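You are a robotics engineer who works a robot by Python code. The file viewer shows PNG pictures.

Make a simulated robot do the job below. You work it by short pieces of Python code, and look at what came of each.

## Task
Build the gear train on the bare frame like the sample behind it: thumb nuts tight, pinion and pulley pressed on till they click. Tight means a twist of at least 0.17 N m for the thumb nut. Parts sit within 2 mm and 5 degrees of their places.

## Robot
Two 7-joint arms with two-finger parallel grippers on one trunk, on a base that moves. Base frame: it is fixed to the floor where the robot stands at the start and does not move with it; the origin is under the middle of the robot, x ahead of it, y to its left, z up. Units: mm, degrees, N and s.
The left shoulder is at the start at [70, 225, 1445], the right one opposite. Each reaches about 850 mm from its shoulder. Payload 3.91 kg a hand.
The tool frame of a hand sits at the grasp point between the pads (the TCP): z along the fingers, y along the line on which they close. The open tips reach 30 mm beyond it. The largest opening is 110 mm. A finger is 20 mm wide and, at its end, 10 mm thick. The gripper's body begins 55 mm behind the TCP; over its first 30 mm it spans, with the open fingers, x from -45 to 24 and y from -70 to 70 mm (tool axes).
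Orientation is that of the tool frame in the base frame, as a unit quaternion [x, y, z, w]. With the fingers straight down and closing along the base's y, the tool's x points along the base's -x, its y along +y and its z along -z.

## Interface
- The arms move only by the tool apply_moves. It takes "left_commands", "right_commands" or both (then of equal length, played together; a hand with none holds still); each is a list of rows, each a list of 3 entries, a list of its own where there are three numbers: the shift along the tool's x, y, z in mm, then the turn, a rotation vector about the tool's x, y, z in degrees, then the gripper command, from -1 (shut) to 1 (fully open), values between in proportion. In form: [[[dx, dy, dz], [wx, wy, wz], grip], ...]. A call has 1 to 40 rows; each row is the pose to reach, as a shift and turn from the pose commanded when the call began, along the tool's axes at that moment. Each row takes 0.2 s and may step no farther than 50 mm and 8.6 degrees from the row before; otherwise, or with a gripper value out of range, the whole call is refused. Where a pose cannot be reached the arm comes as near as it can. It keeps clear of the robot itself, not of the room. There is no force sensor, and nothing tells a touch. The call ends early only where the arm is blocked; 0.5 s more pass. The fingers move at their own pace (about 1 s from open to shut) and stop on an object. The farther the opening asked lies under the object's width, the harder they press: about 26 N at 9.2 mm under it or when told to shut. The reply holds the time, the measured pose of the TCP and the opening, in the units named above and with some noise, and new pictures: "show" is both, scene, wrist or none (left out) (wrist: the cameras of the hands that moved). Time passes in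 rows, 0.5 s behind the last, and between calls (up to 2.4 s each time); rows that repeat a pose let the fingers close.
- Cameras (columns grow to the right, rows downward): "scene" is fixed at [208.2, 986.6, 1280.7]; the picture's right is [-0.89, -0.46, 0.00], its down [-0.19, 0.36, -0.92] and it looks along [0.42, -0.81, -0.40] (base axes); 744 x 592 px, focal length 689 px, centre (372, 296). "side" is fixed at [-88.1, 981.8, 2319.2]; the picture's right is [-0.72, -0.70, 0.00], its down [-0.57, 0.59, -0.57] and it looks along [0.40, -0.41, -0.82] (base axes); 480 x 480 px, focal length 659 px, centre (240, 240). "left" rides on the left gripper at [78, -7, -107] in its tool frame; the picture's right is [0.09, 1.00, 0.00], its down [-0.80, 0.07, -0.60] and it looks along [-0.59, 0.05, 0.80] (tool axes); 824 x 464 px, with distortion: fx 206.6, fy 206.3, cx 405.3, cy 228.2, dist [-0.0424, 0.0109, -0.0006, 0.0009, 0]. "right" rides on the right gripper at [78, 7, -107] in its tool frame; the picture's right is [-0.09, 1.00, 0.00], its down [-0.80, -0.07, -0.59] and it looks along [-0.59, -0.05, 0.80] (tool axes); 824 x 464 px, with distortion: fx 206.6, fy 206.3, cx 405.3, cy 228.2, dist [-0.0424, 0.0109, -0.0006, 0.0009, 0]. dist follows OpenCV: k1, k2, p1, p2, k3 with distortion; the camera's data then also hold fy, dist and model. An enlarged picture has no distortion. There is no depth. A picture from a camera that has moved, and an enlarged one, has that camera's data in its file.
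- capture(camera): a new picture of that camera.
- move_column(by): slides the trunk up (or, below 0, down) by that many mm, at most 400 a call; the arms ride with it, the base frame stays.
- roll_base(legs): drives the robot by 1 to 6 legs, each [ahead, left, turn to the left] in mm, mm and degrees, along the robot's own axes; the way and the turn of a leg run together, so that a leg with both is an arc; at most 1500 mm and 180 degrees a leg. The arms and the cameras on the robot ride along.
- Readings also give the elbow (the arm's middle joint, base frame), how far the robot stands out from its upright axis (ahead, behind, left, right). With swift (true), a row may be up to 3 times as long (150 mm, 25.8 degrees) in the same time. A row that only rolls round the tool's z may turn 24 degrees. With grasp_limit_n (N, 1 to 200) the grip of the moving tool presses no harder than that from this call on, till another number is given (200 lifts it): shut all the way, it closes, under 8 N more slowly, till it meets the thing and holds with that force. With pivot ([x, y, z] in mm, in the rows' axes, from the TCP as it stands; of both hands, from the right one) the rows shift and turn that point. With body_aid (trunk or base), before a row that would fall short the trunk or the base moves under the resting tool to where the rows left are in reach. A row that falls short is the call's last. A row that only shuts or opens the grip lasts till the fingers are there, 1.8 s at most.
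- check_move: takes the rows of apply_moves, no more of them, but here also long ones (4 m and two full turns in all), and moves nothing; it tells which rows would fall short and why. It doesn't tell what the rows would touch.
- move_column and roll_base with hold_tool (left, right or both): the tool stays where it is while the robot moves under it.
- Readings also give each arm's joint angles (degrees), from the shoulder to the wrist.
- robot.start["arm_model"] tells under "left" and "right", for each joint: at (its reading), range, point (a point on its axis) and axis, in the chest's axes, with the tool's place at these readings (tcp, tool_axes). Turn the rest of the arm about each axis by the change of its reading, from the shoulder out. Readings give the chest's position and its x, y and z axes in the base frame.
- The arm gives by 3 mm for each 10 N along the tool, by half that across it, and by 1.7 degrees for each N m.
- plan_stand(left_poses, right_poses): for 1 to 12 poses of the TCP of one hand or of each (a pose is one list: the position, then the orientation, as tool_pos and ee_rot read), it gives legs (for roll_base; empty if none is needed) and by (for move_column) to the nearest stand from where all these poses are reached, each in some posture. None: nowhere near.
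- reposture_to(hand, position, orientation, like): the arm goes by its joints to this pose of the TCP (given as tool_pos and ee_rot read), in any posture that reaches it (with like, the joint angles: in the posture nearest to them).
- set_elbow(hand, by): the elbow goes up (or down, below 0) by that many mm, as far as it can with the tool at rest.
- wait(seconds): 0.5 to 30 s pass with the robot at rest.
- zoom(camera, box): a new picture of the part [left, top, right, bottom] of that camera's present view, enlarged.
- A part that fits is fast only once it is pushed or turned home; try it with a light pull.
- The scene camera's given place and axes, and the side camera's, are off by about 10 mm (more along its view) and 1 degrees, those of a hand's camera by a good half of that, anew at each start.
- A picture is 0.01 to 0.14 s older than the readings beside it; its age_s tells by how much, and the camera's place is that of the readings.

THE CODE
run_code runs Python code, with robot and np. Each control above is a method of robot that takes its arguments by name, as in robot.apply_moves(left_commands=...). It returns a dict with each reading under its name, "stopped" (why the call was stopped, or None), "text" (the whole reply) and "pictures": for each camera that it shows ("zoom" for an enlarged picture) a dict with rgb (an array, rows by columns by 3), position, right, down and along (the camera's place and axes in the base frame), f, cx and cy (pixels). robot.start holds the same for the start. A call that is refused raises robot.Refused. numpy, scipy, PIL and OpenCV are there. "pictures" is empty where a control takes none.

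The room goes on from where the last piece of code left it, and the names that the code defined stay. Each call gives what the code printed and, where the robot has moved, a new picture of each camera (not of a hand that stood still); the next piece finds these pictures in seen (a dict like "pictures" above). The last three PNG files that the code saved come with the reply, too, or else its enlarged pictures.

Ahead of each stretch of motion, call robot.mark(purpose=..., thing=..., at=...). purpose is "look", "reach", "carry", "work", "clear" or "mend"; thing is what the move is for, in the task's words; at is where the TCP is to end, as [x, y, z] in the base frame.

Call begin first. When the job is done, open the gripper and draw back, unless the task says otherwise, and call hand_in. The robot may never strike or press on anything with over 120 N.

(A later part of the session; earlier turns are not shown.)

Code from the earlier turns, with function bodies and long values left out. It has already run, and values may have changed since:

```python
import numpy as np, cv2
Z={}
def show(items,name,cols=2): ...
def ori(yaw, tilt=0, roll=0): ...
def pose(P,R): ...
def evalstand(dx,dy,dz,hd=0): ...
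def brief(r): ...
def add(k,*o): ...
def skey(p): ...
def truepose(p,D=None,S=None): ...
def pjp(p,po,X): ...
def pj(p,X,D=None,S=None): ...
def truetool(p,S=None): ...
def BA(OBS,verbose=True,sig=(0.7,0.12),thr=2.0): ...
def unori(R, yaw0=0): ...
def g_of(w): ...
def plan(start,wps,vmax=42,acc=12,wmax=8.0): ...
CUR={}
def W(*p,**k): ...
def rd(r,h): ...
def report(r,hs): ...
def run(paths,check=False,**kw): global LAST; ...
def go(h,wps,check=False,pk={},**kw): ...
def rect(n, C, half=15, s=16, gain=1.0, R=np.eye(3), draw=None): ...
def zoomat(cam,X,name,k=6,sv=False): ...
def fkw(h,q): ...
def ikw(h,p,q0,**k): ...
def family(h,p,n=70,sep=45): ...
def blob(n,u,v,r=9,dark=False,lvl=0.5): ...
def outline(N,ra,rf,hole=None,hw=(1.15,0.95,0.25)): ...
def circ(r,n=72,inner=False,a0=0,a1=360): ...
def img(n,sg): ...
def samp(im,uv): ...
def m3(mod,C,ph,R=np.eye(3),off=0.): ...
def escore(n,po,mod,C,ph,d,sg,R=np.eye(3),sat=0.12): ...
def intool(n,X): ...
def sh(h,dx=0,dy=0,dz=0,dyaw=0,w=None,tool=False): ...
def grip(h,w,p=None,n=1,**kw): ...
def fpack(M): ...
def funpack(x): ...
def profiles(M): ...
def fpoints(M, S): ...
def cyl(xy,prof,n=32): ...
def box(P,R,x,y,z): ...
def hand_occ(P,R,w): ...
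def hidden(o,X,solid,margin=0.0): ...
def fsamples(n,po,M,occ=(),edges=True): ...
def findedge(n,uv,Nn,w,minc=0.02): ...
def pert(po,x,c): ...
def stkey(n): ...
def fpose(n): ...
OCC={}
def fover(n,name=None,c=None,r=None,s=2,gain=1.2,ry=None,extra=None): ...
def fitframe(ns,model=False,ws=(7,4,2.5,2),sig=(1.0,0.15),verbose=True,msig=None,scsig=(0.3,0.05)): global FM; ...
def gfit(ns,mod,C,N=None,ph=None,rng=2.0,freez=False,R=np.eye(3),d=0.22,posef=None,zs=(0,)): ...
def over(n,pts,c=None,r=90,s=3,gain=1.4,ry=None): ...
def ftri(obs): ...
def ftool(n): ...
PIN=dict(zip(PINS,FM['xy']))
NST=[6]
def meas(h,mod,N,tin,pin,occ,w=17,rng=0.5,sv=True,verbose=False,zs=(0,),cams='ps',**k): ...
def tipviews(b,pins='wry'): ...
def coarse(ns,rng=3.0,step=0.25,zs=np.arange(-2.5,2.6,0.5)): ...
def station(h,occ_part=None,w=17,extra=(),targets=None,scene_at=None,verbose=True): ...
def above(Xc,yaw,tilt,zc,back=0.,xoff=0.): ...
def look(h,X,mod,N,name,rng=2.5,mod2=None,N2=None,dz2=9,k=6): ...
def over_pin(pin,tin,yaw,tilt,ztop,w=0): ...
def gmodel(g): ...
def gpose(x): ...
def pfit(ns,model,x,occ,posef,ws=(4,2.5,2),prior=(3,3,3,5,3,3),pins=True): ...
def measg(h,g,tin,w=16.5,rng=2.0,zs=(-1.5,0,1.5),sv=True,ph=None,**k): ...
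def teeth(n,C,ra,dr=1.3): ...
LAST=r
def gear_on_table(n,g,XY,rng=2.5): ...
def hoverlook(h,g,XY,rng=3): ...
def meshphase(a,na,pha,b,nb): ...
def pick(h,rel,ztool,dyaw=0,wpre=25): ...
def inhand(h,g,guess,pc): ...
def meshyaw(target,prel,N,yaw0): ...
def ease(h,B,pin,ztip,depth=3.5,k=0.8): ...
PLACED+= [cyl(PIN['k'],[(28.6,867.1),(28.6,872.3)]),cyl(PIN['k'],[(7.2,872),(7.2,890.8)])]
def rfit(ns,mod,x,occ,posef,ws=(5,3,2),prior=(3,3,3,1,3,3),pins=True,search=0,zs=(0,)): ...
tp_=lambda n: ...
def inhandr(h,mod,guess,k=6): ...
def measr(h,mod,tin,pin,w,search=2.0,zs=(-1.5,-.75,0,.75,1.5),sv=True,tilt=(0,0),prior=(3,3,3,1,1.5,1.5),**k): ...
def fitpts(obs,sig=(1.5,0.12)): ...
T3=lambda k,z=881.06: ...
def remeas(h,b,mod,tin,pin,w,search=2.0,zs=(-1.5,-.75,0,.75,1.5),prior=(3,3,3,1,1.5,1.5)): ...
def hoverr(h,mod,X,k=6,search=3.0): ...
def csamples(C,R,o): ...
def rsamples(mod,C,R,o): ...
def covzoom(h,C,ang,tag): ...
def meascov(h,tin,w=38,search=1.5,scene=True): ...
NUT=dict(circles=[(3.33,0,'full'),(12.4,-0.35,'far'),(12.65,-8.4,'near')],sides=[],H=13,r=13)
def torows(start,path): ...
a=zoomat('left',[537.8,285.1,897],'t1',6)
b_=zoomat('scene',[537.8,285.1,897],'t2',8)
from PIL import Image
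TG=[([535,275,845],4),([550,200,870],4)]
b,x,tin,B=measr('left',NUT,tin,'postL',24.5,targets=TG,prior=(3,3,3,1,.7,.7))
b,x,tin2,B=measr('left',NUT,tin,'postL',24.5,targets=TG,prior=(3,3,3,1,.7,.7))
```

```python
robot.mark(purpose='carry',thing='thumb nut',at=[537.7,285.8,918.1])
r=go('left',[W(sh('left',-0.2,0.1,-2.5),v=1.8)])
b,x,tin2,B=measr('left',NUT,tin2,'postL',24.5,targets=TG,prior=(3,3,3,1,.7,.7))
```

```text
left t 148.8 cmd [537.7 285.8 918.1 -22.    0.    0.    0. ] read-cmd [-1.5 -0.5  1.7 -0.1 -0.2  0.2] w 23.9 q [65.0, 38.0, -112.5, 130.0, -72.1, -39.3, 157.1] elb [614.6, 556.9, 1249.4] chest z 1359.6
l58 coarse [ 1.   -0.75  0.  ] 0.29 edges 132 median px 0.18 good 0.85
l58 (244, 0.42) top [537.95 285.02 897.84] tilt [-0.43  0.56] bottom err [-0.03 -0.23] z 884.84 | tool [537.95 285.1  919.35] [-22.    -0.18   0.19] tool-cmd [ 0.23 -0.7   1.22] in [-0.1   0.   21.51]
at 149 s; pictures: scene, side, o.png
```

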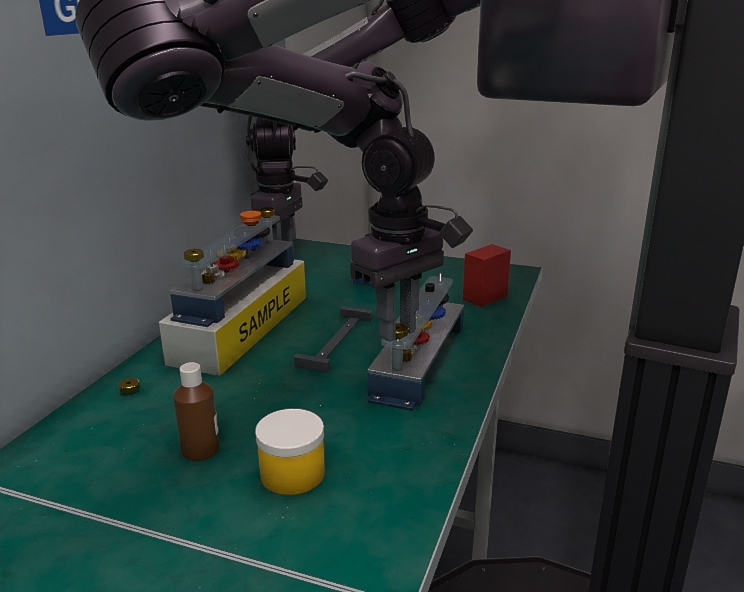

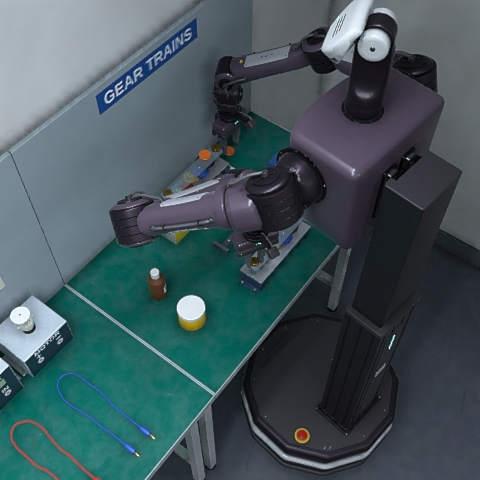

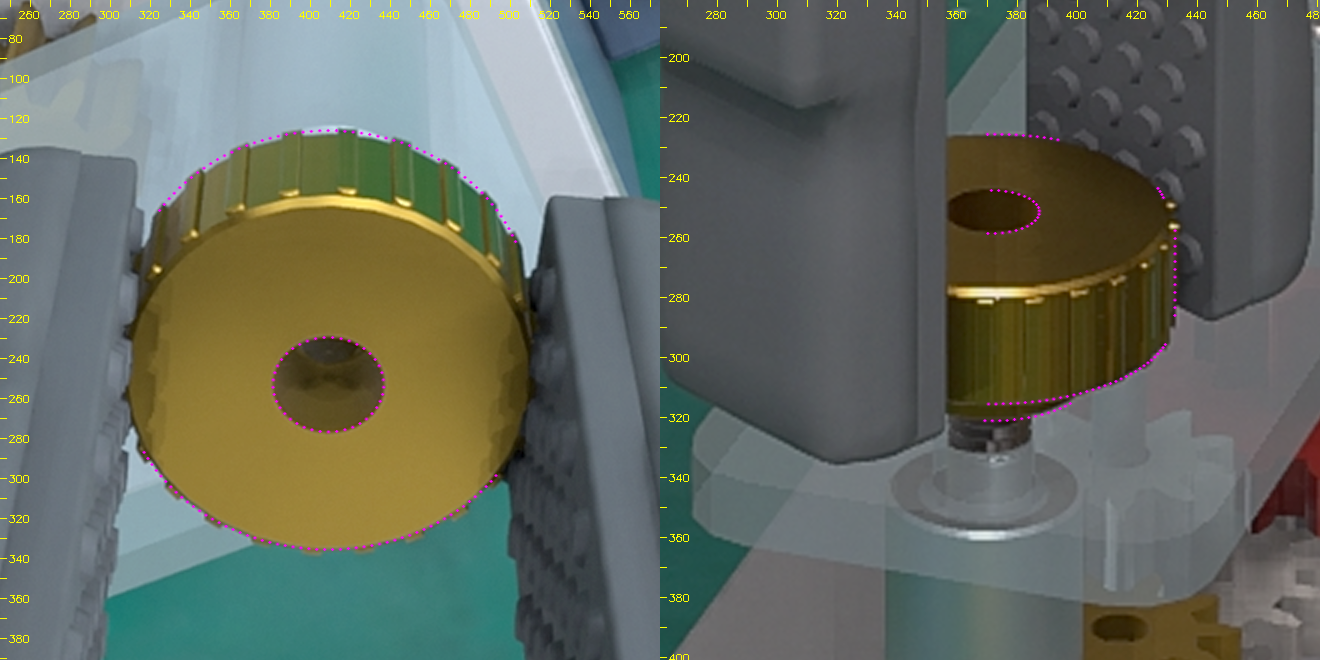

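```python
def spin(p0,dyaw,dz=0,wmax=23.0,acc=9.0,w=None,dxy=(0,0)):
    # smooth roll about the tool's own axis
    A=abs(dyaw);s=np.linspace(0,A,400);v=np.minimum(wmax,np.minimum(np.sqrt(2*acc*s+4),np.sqrt(2*acc*(A-s)+4)))
    T=np.r_[0,np.cumsum(2*np.diff(s)/(v[1:]+v[:-1]))];n=int(np.ceil(T[-1]));f=np.interp(np.linspace(0,T[-1],n+1)[1:],T,s)/A
    P=np.tile(np.array(p0,float),(n,1));P[:,3]+=f*dyaw;P[:,2]+=f*dz;P[:,0]+=f*dxy[0];P[:,1]+=f*dxy[1]
    if w is not None:P[:,6]=w
    return P
path=spin(CUR['left'],-320,-0.9)
print(len(path));run({'left':path},check=True)
robot.mark(purpose='work',thing='thumb nut',at=path[-1,:3].round(1).tolist())
try:
    r=run({'left':path})
except robot.Refused as e:
    print('refused',e)
    r=run({'left':path},swift=True)
b,x,tin2,B=measr('left',NUT,tin2,'postL',24.5,targets=TG,prior=(3,3,3,1,.7,.7))
```

```text
17
17 rows; every row is in reach
left t 152.5 cmd [ 537.7  285.8  917.2 -342.     0.     0.     0. ] read-cmd [-0.6 -0.1  1.2  0.2 -0.1 -0.1] w 23.9 q [81.2, 28.4, -129.7, 131.0, -59.0, -33.6, -156.4] elb [660.4, 516.7, 1304.5] chest z 1359.2
l59 coarse [-0.5 -1.  -1. ] 0.33 edges 282 median px 0.24 good 0.86
l59 (180, 0.42) top [537.89 285.08 896.82] tilt [-0.2   0.41] bottom err [-0.05 -0.12] z 883.82 | tool [537.86 285.06 918.07] [-341.64   -0.21    0.07] tool-cmd [ 0.14 -0.74  0.85] in [-0.12  0.04 21.25]
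at 153 s; pictures: scene, left, side, o.png
```

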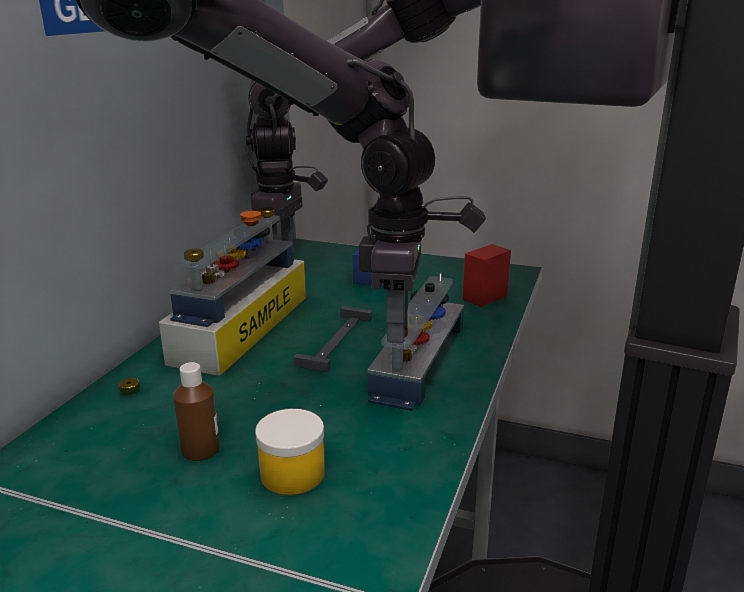

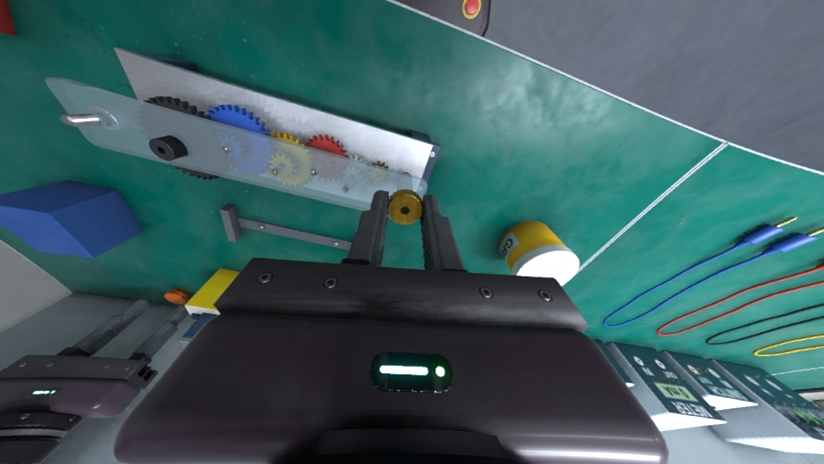

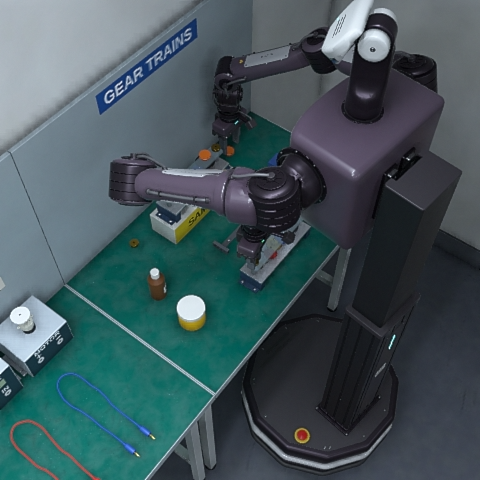

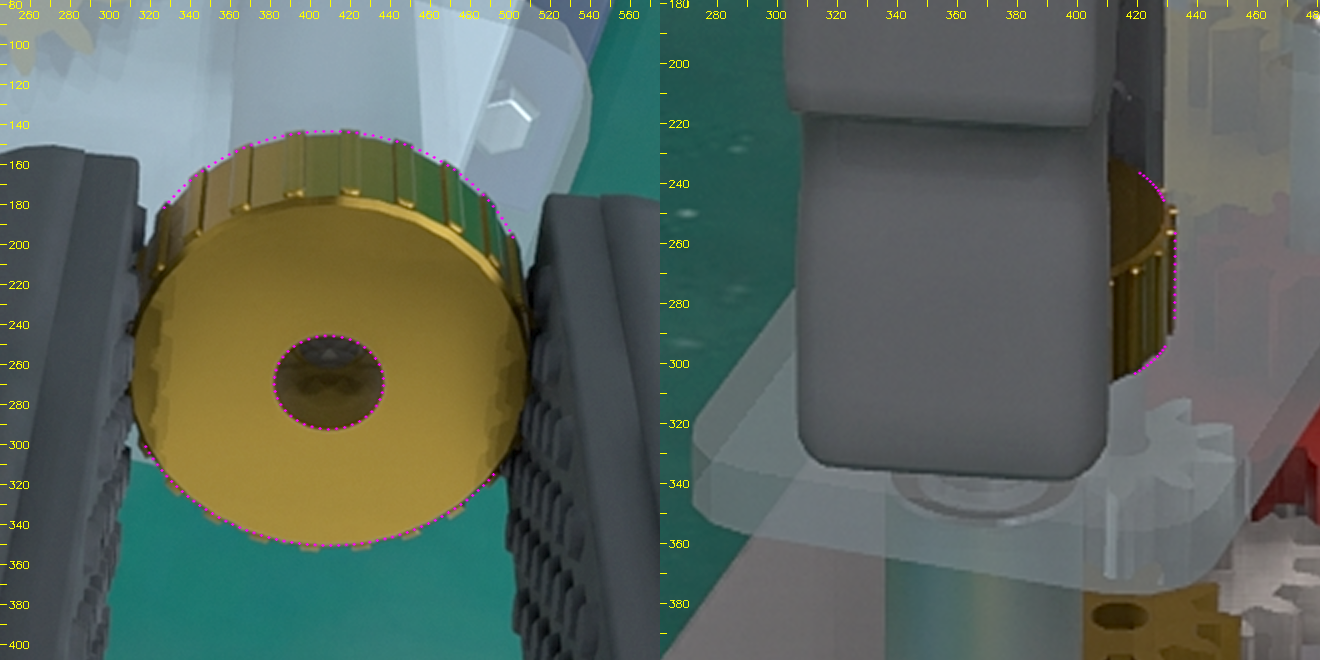

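```python
p=CUR['left'].copy();p[6]=34
path=np.vstack([[p],spin(p,320,0,dxy=(0,0.2))])
robot.mark(purpose='work',thing='thumb nut',at=path[-1,:3].round(1).tolist())
r=run({'left':path})
b,x,tin2,B=measr('left',NUT,[0,0,20.5],'postL',34,targets=TG,prior=(3,3,3,1,.7,.7))
```

```text
left t 156.9 cmd [537.7 286.  917.2 -22.    0.    0.   34. ] read-cmd [ 0.1  1.6  0.9  0.1 -0.1  0.2] w 33.9 q [59.9, 39.9, -107.4, 129.6, -75.2, -41.2, 155.4] elb [601.5, 565.7, 1232.3] chest z 1359.3
l60 coarse [ 0.25 -0.25  0.  ] 0.31 edges 111 median px 0.48 good 0.68
l60 (328, 0.42) top [537.62 285.75 897.43] tilt [ 0.11 -0.43] bottom err [-0.14  0.62] z 884.43 | tool [537.02 287.72 919.64] [-21.86   0.07   0.39] tool-cmd [-0.7   1.72  2.42] in [-1.26 -1.45 22.23]
at 157 s; pictures: scene, left, side, o.png
```

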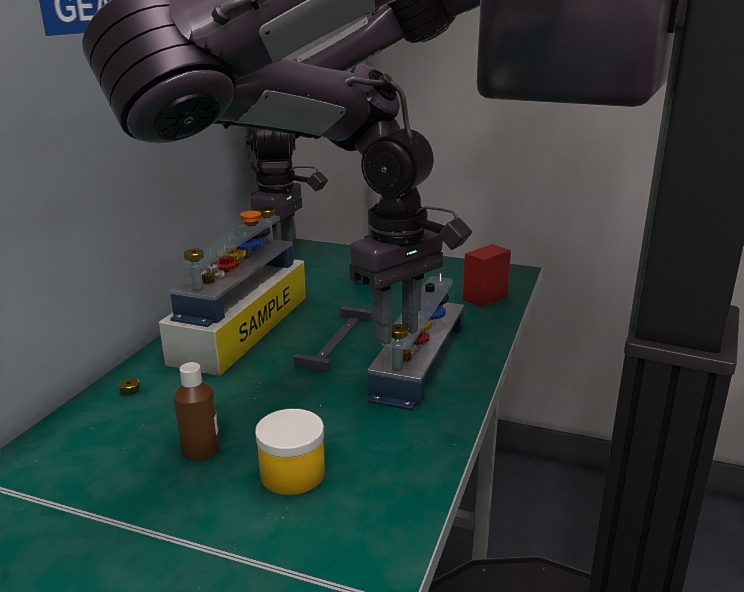

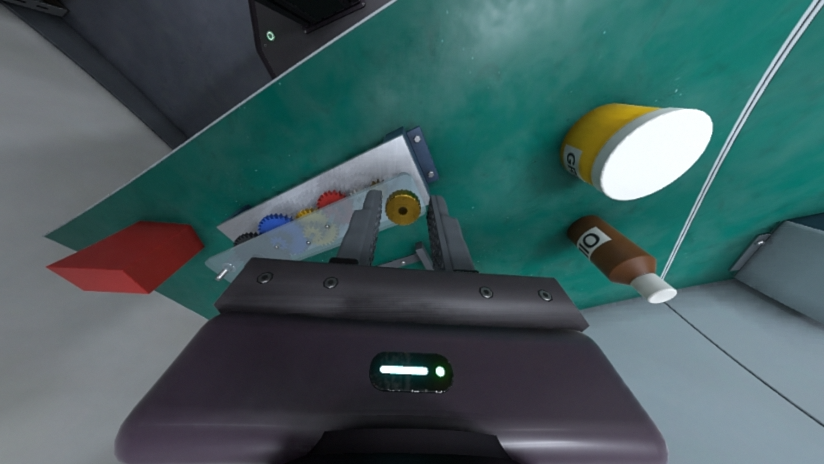

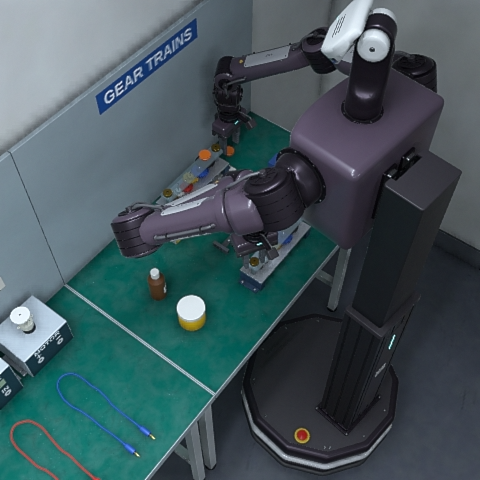

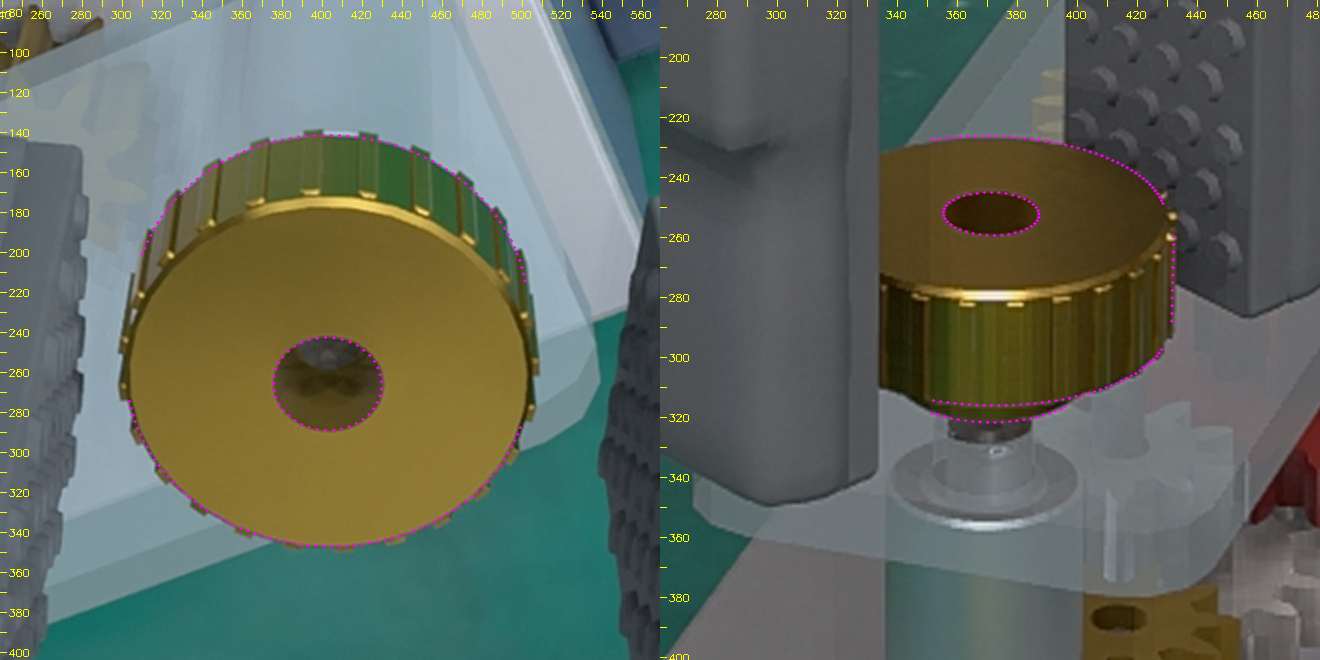

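```python
def nutz(n,pin,z0,occ=None,search=1.5):
    x,vis,st=rfit([n],NUT,np.r_[PIN[pin],z0,0,0,0],OCC.get(n,[]) if occ is None else occ,fpose,prior=(.02,.02,2,1,.05,.05),search=search,zs=(-1,-.5,0,.5,1))
    return x,vis,st
for bb,z0 in [('l55',908.7),('l56',902),('l57',899.6),('l58',898),('l60',897)]:
    P,R=ftool(bb+'p');x,vis,st=nutz(bb+'s','postL',z0,hand_occ(P,R,35 if bb=='l60' else 25)+list(PLACED));print(bb,x.round(2),st)
```

```text
l55 [536.85 283.65 908.32  -0.    -0.    -0.  ] (88, 0.36)
l56 [538.6  284.9  902.04  -0.    -0.    -0.  ] (89, 0.41)
l57 [538.35 284.9  899.64  -0.    -0.    -0.  ] (90, 0.37)
l58 [537.85 285.15 897.97  -0.    -0.     0.  ] (92, 0.39)
l60 [537.85 285.15 897.07  -0.     0.    -0.  ] (157, 0.37)
at 157 s; pictures: none, as the robot has not moved
```

```python
def cycle(h,d=(0,0,0),ang=320,back=320,wo=34):
    p=sh(h,*d);rows=[]
    if np.linalg.norm(d)>0: rows.append(p.copy())
    p[6]=0;rows+=[p.copy()]
    s=spin(p,-ang,-ang/360.);rows+=list(s);p=s[-1].copy()
    if back:
        rows.append(p.copy());p[6]=wo;rows.append(p.copy());rows+=list(spin(p,back,0))
    return np.array(rows)
path=cycle('left',(0.3,-1.0,-1.0));print(len(path))
robot.mark(purpose='work',thing='thumb nut',at=path[-1,:3].round(1).tolist())
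r=run({'left':path})
b,x,tin2,B=measr('left',NUT,[0,0,21],'postL',34,targets=TG,prior=(3,3,3,1,.7,.7))
P,R=ftool(b+'p');print(nutz(b+'s','postL',x[2],hand_occ(P,R,35)+list(PLACED))[0].round(2))
```

```text
38
left t 165.5 cmd [538.  285.  915.3 -22.    0.    0.   34. ] read-cmd [-0.3 -0.1 -1.2  0.2 -0.  -0.1] w 33.6 q [60.5, 39.0, -108.7, 128.7, -74.0, -41.4, 155.5] elb [606.0, 564.8, 1234.8] chest z 1362.2
l61 coarse [0. 0. 1.] 0.31 edges 118 median px 0.49 good 0.61
l61 (332, 0.52) top [538.11 285.29 896.17] tilt [-0.37 -0.39] bottom err [0.34 0.05] z 883.17 | tool [538.35 285.61 916.86] [-21.63   0.09   0.22] tool-cmd [0.33 0.62 1.52] in [ 0.14 -0.31 20.68]
[538.34 284.4  895.73  -0.    -0.     0.  ]
at 165 s; pictures: scene, side, o.png
```

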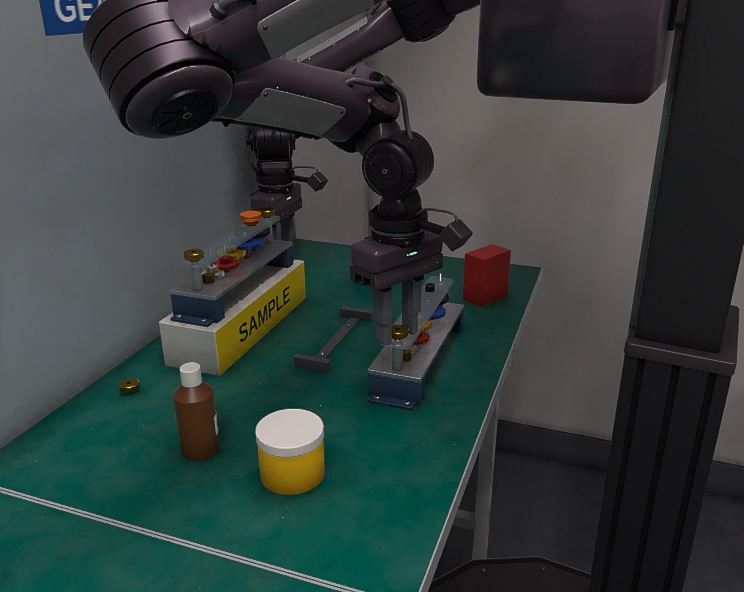

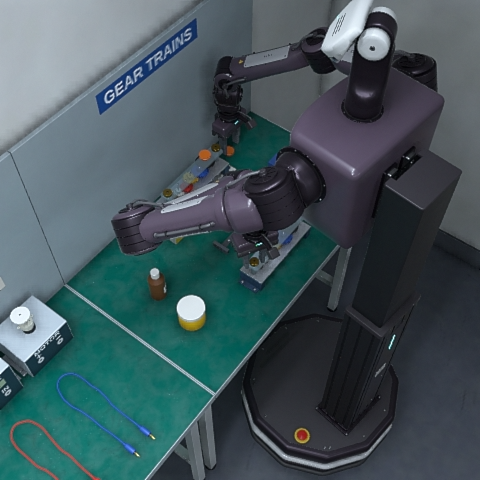

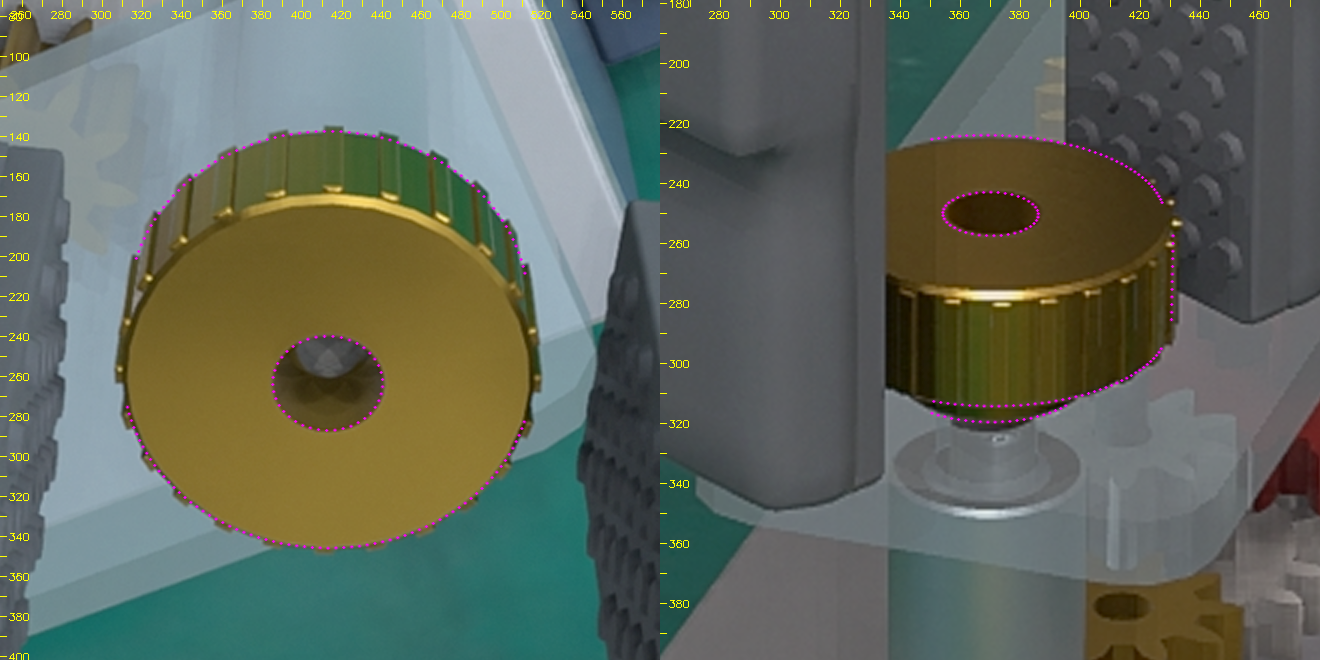

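```python
path=cycle('left')
robot.mark(purpose='work',thing='thumb nut',at=path[-1,:3].round(1).tolist())
r=run({'left':path})
def nz(h,pin,z0,w):
    NST[0]+=1;n=f'n{NST[0]}s';zoomat('scene',np.r_[PIN[pin],z0-5],n,6);P=CUR[h][:3];R=ori(*CUR[h][3:6])
    x,vis,st=rfit([n],NUT,np.r_[PIN[pin],z0,0,0,0],hand_occ(P,R,w+2)+list(PLACED),fpose,prior=(.02,.02,2,1,.05,.05),ws=(6,4,3,2))
    print(n,x[:3].round(2),st);return over(n,[vis[n]],r=110,s=3,gain=1.3)
i1=nz('left','postL',895.3,34)
path=cycle('left',back=0)
robot.mark(purpose='work',thing='thumb nut',at=path[-1,:3].round(1).tolist())
r=run({'left':path})
b,x,tin2,B=measr('left',NUT,[0,0,21],'postL',24.5,targets=TG,prior=(3,3,3,1,.7,.7));show([i1],'i1.png',1)
```

```text
left t 174.1 cmd [538.  285.  914.4 -22.    0.    0.   34. ] read-cmd [-0.3 -0.5 -0.7  0.1  0.1 -0.1] w 33.6 q [60.6, 38.9, -108.8, 128.8, -74.1, -41.4, 155.6] elb [606.9, 562.3, 1235.2] chest z 1360.7
n62s [537.85 285.16 895.3 ] (157, 0.35)
left t 178.5 cmd [ 538.   285.   913.6 -342.     0.     0.     0. ] read-cmd [ 1.3  0.2  0.9 -0.2 -0.1 -0.2] w 23.7 q [83.4, 25.8, -132.8, 130.4, -55.9, -32.9, -155.8] elb [671.2, 506.1, 1315.1] chest z 1360.3
l63 coarse [-0.5  -0.75 -0.5 ] 0.33 edges 280 median px 0.22 good 0.86
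l63 (191, 0.45) top [537.94 285.06 894.11] tilt [-0.66  0.62] bottom err [-0.05 -0.24] z 881.11 | tool [539.24 285.45 914.3 ] [-342.08   -0.08    0.08] tool-cmd [1.22 0.46 0.74] in [ 1.32  0.05 20.2 ]
at 178 s; pictures: scene, left, side, o.png, i1.png
```

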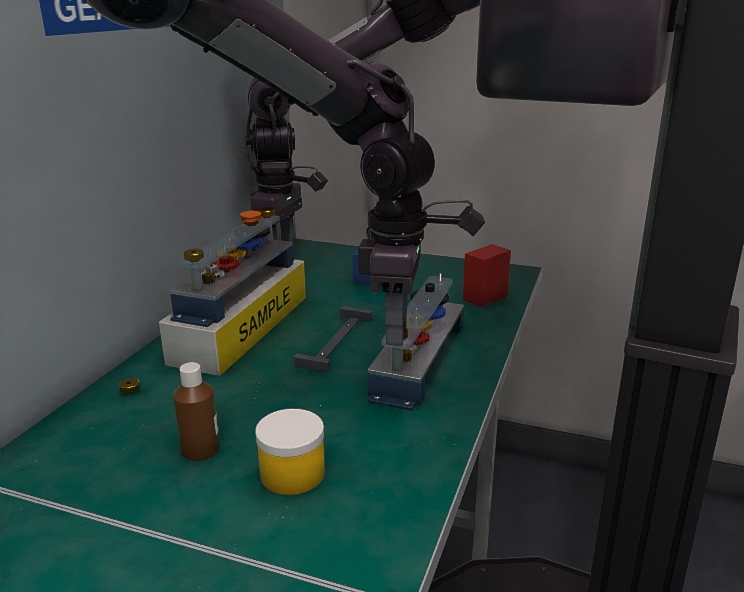

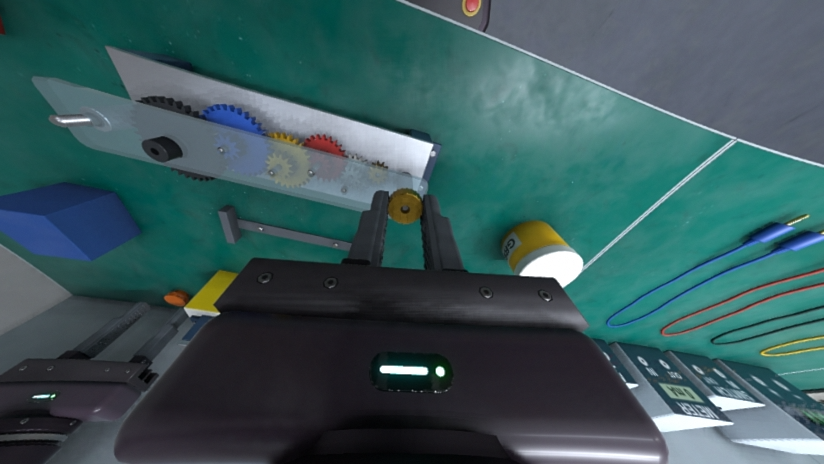

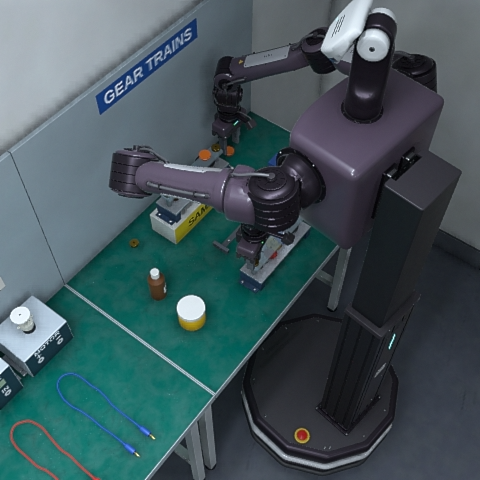

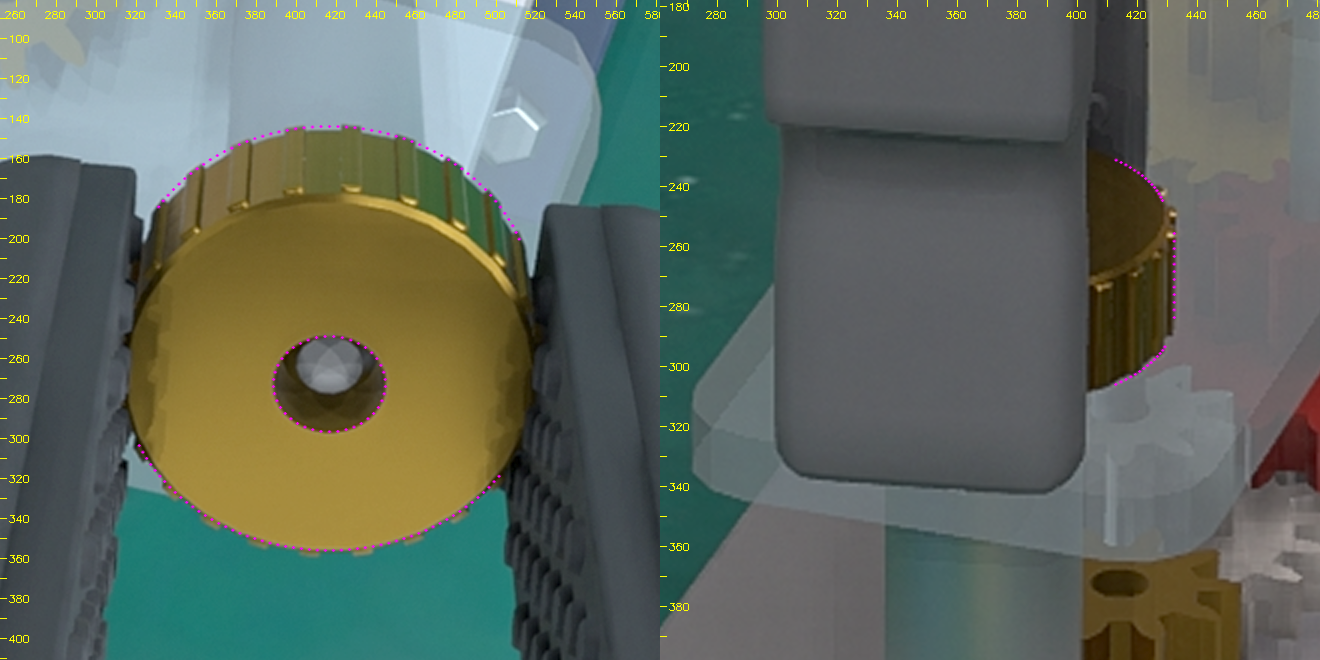

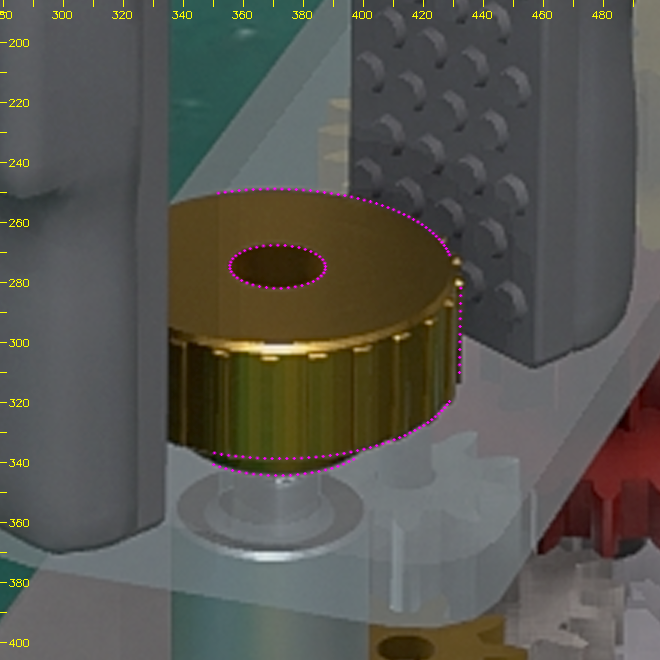

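```python
p=CUR['left'].copy();p[6]=34
path=np.vstack([[p],spin(p,260,0.2)])
robot.mark(purpose='work',thing='thumb nut',at=path[-1,:3].round(1).tolist())
r=run({'left':path})
b,x,tin2,B=measr('left',NUT,[0,0,20.5],'postL',34,targets=TG,prior=(3,3,3,1,.7,.7))
i1=nz('left','postL',894.4,34)
```

```text
left t 182.4 cmd [538.  285.  913.8 -82.    0.    0.   34. ] read-cmd [-0.5 -1.6 -0.3  0.1  0.1  0.2] w 33.3 q [62.1, 38.6, -110.6, 128.7, -72.4, -40.7, 95.3] elb [609.3, 561.7, 1240.0] chest z 1361.2
l64 coarse [ 1.25  0.25 -1.  ] 0.29 edges 118 median px 0.21 good 0.84
l64 (347, 0.4) top [538.1  284.85 894.2 ] tilt [0.17 0.03] bottom err [ 0.24 -0.27] z 881.2 | tool [539.42 284.09 913.27] [-81.89   0.18   0.19] tool-cmd [ 1.4  -0.91 -0.49] in [ 1.   -1.13 19.07]
n65s [537.86 285.16 894.42] (211, 0.36)
at 182 s; pictures: scene, left, side, o.png
```

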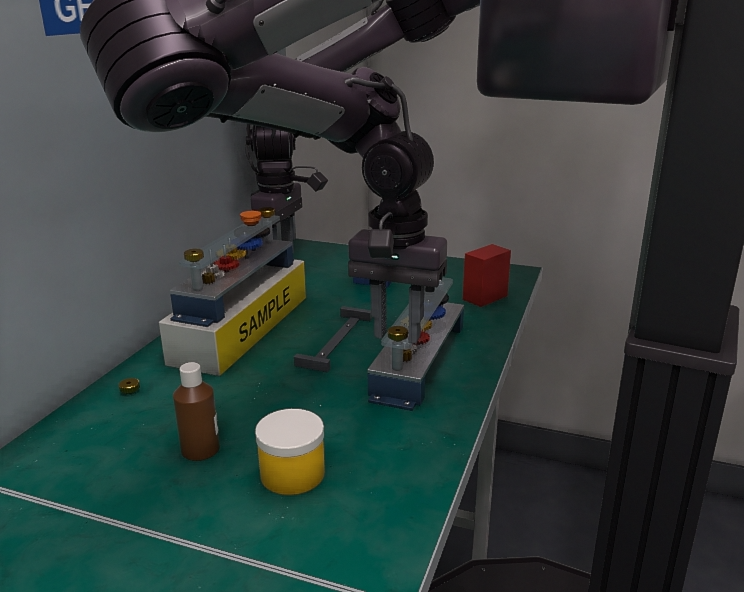

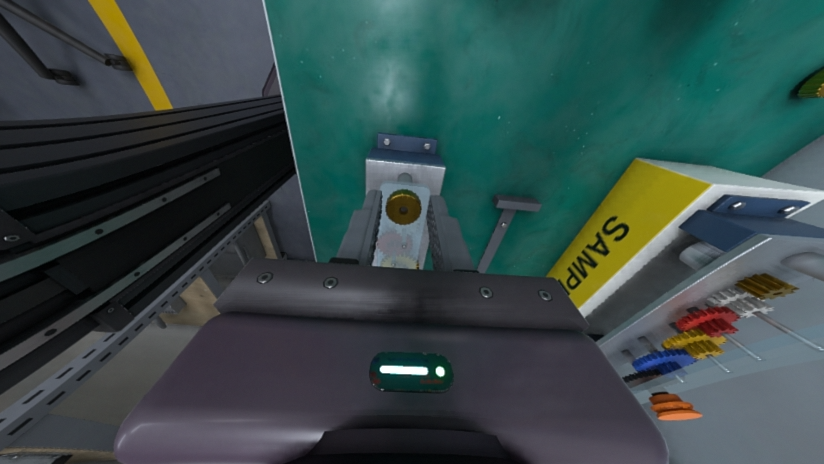

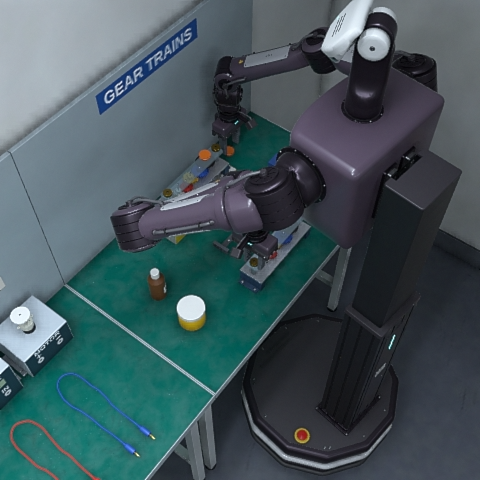

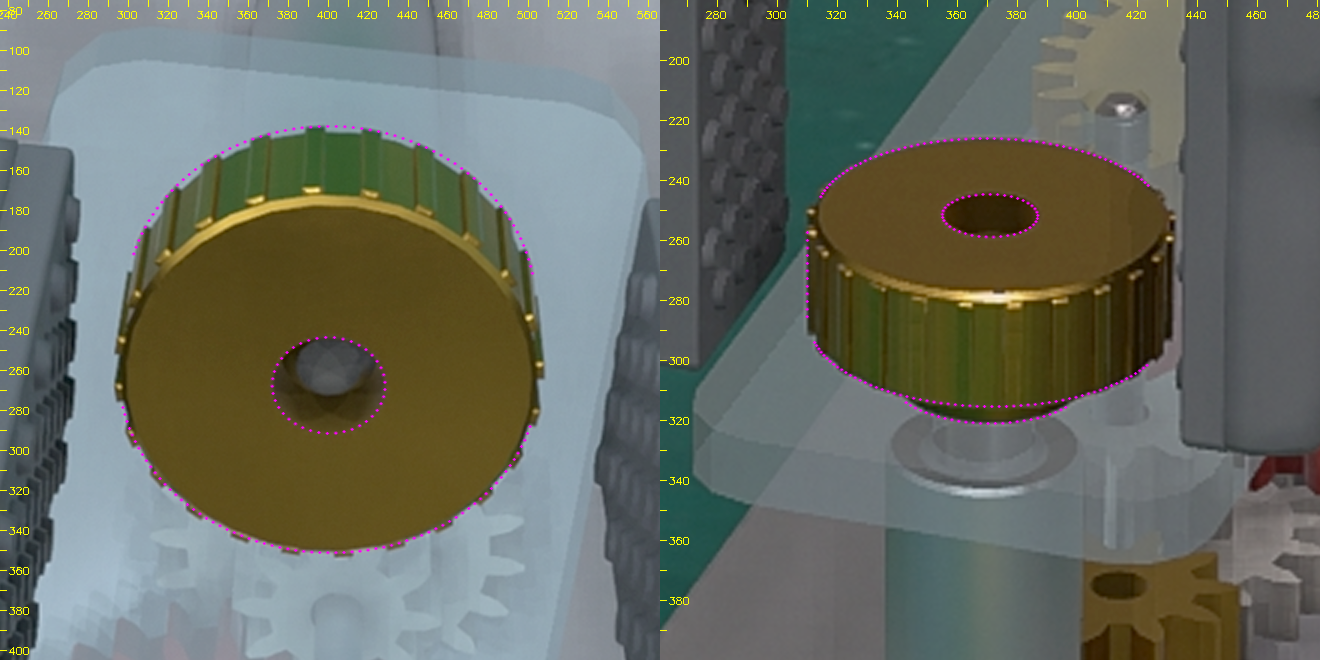

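```python
from scipy.ndimage import map_coordinates
def knurl(n,po,C,az0,span=55):
    out=[]
    im=np.asarray(Z[n]['rgb']).astype(float).sum(2)
    a=np.radians(az0+np.linspace(-span,span,440));best=None
    for dz in np.arange(-1.4,0.3,0.1):
        X=np.c_[C[0]+12.55*np.cos(a),C[1]+12.55*np.sin(a),np.full(len(a),C[2]+dz)]
        uv=pjp(Z[n],po,X);v=map_coordinates(im,[uv[:,1]-.5,uv[:,0]-.5],order=1);v=(v-v.mean())*np.hanning(len(v))
        c=(v*np.exp(24j*a)).sum()
        if best is None or abs(c)>abs(best[0]):best=(c,dz)
    return (np.degrees(np.angle(best[0]))/24)%15,round(abs(best[0])/220,1),round(best[1],1)
def twist(h,pin,tg,w=24.5,zt=20):
    b,x,ti,B=measr(h,NUT,[0,0,zt],pin,w,targets=tg,prior=(3,3,3,1,.7,.7))
    P,R=ftool(b+'p');yaw=unori(R,CUR[h][3])[0];k=knurl(b+'p',fpose(b+'p'),x[:3],yaw+180)
    print('   lag cam %.2f read %.2f | knurl world %.2f  in hand %.2f'%(yaw-CUR[h][3],rd(LAST,h)[3]-CUR[h][3],k[0],(k[0]-yaw)%15),k[1:])
    return b
P,R=ftool(b+'p');yaw=unori(R,-82)[0];k=knurl(b+'p',fpose(b+'p'),x[:3],yaw+180);print(k,(k[0]-yaw)%15)
path=cycle('left',(-1.1,0.7,0.6),ang=97.5,back=0)
robot.mark(purpose='work',thing='thumb nut',at=path[-1,:3].round(1).tolist())
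r=run({'left':path});b=twist('left','postL',TG)
```

```text
(2.1084576211710666, 66.4, -0.5) 8.994511266807805
left t 184.9 cmd [ 536.9  285.7  914.1 -179.5    0.     0.     0. ] read-cmd [ 0.2 -0.3 -1.2 -0.3  0.1  0. ] w 23.5 q [72.6, 33.7, -121.9, 129.6, -64.9, -37.2, 1.4] elb [639.6, 539.7, 1273.7] chest z 1361.2
l66 coarse [ 2.   -1.25  0.  ] 0.35 edges 283 median px 0.37 good 0.73
l66 (194, 0.45) top [537.87 284.94 894.1 ] tilt [-0.1  -0.47] bottom err [ 0.12 -0.24] z 881.1 | tool [537.89 284.99 914.65] [-179.6    -0.14   -0.07] tool-cmd [ 0.98 -0.71  0.56] in [-0.08  0.03 20.55]
   lag cam -0.10 read -0.27 | knurl world 2.21  in hand 1.81 (9.2, -1.0)
at 185 s; pictures: scene, left, side, o.png
```

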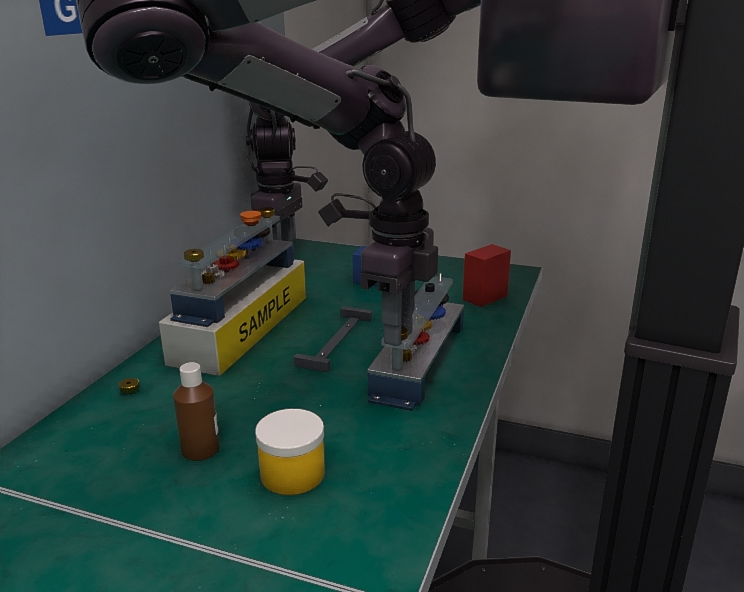

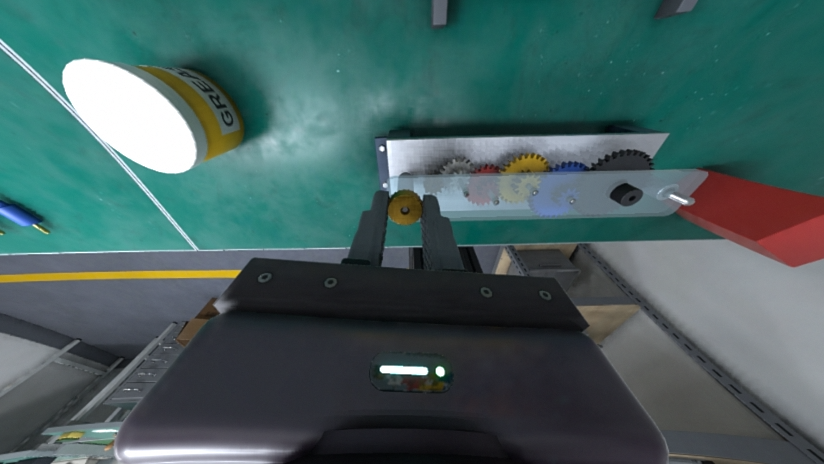

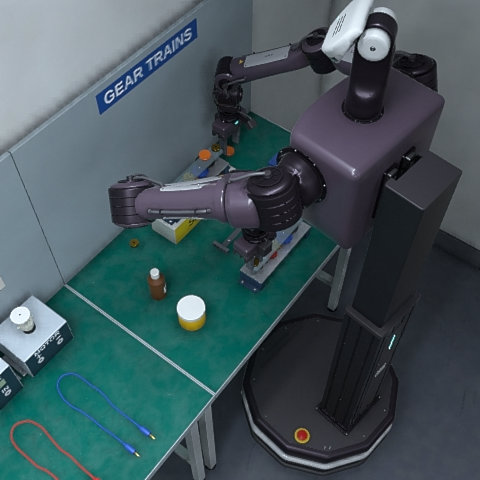

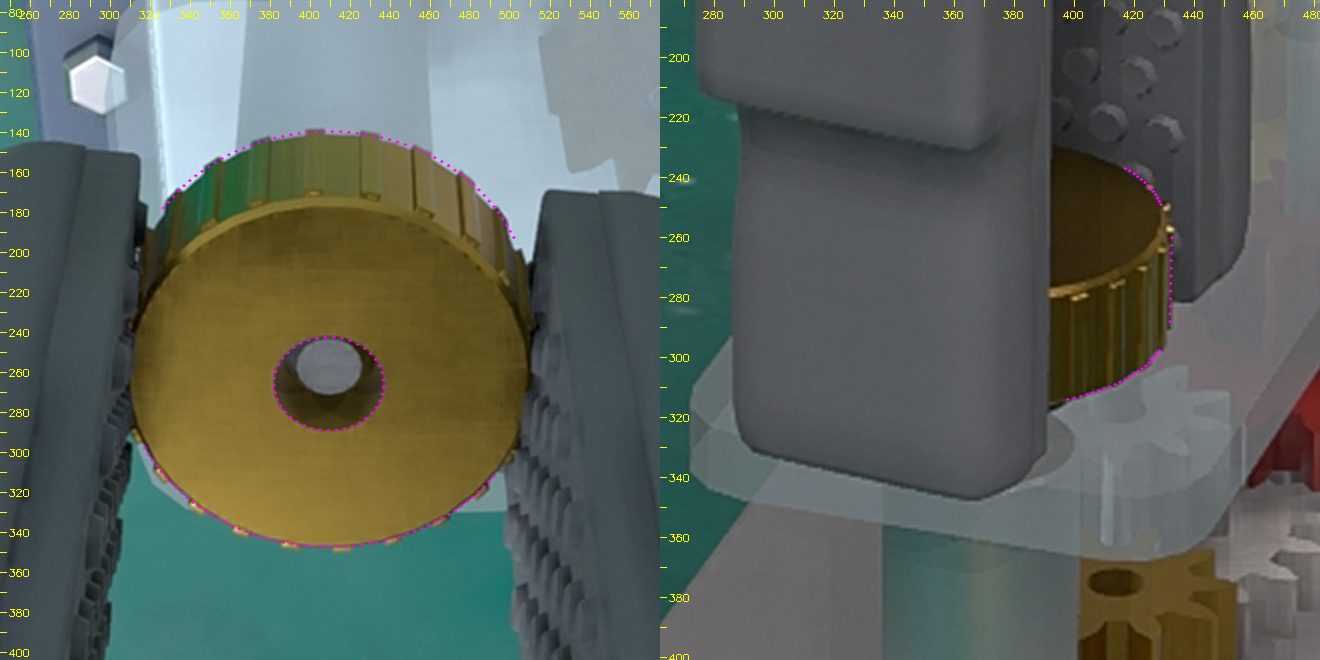

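```python
path=spin(CUR['left'],-82.5,-0.2,wmax=14,acc=6)
robot.mark(purpose='work',thing='thumb nut',at=path[-1,:3].round(1).tolist())
r=run({'left':path});b=twist('left','postL',TG)
Cn=np.r_[PIN['postL'],894.2]
for bb in ['l64','l66',b]: print(bb,knurl(bb+'s',fpose(bb+'s'),Cn,115))
```

```text
left t 186.8 cmd [ 536.9  285.7  913.9 -262.     0.     0.     0. ] read-cmd [ 1.2  0.3  1.   0.4  0.2 -0.1] w 23.6 q [79.9, 28.9, -129.1, 130.3, -59.3, -34.2, -76.9] elb [662.9, 519.1, 1298.7] chest z 1359.4
l67 coarse [ 2. -2.  0.] 0.49 edges 185 median px 0.49 good 0.61
l67 (302, 0.42) top [538.22 283.89 893.21] tilt [-0.43 -0.11] bottom err [ 0.4  -1.36] z 880.21 | tool [538.52 283.06 913.98] [-261.52    0.04   -0.33] tool-cmd [ 1.61 -2.64  0.09] in [-0.85  0.06 20.77]
   lag cam 0.48 read 0.44 | knurl world 6.50  in hand 13.01 (39.9, -0.4)
l64 (2.4369752718914626, 65.5, -0.4)
l66 (10.430372937552011, 11.2, -0.8)
l67 (7.142666364937642, 67.3, -0.9)
at 187 s; pictures: scene, left, side, o.png
```

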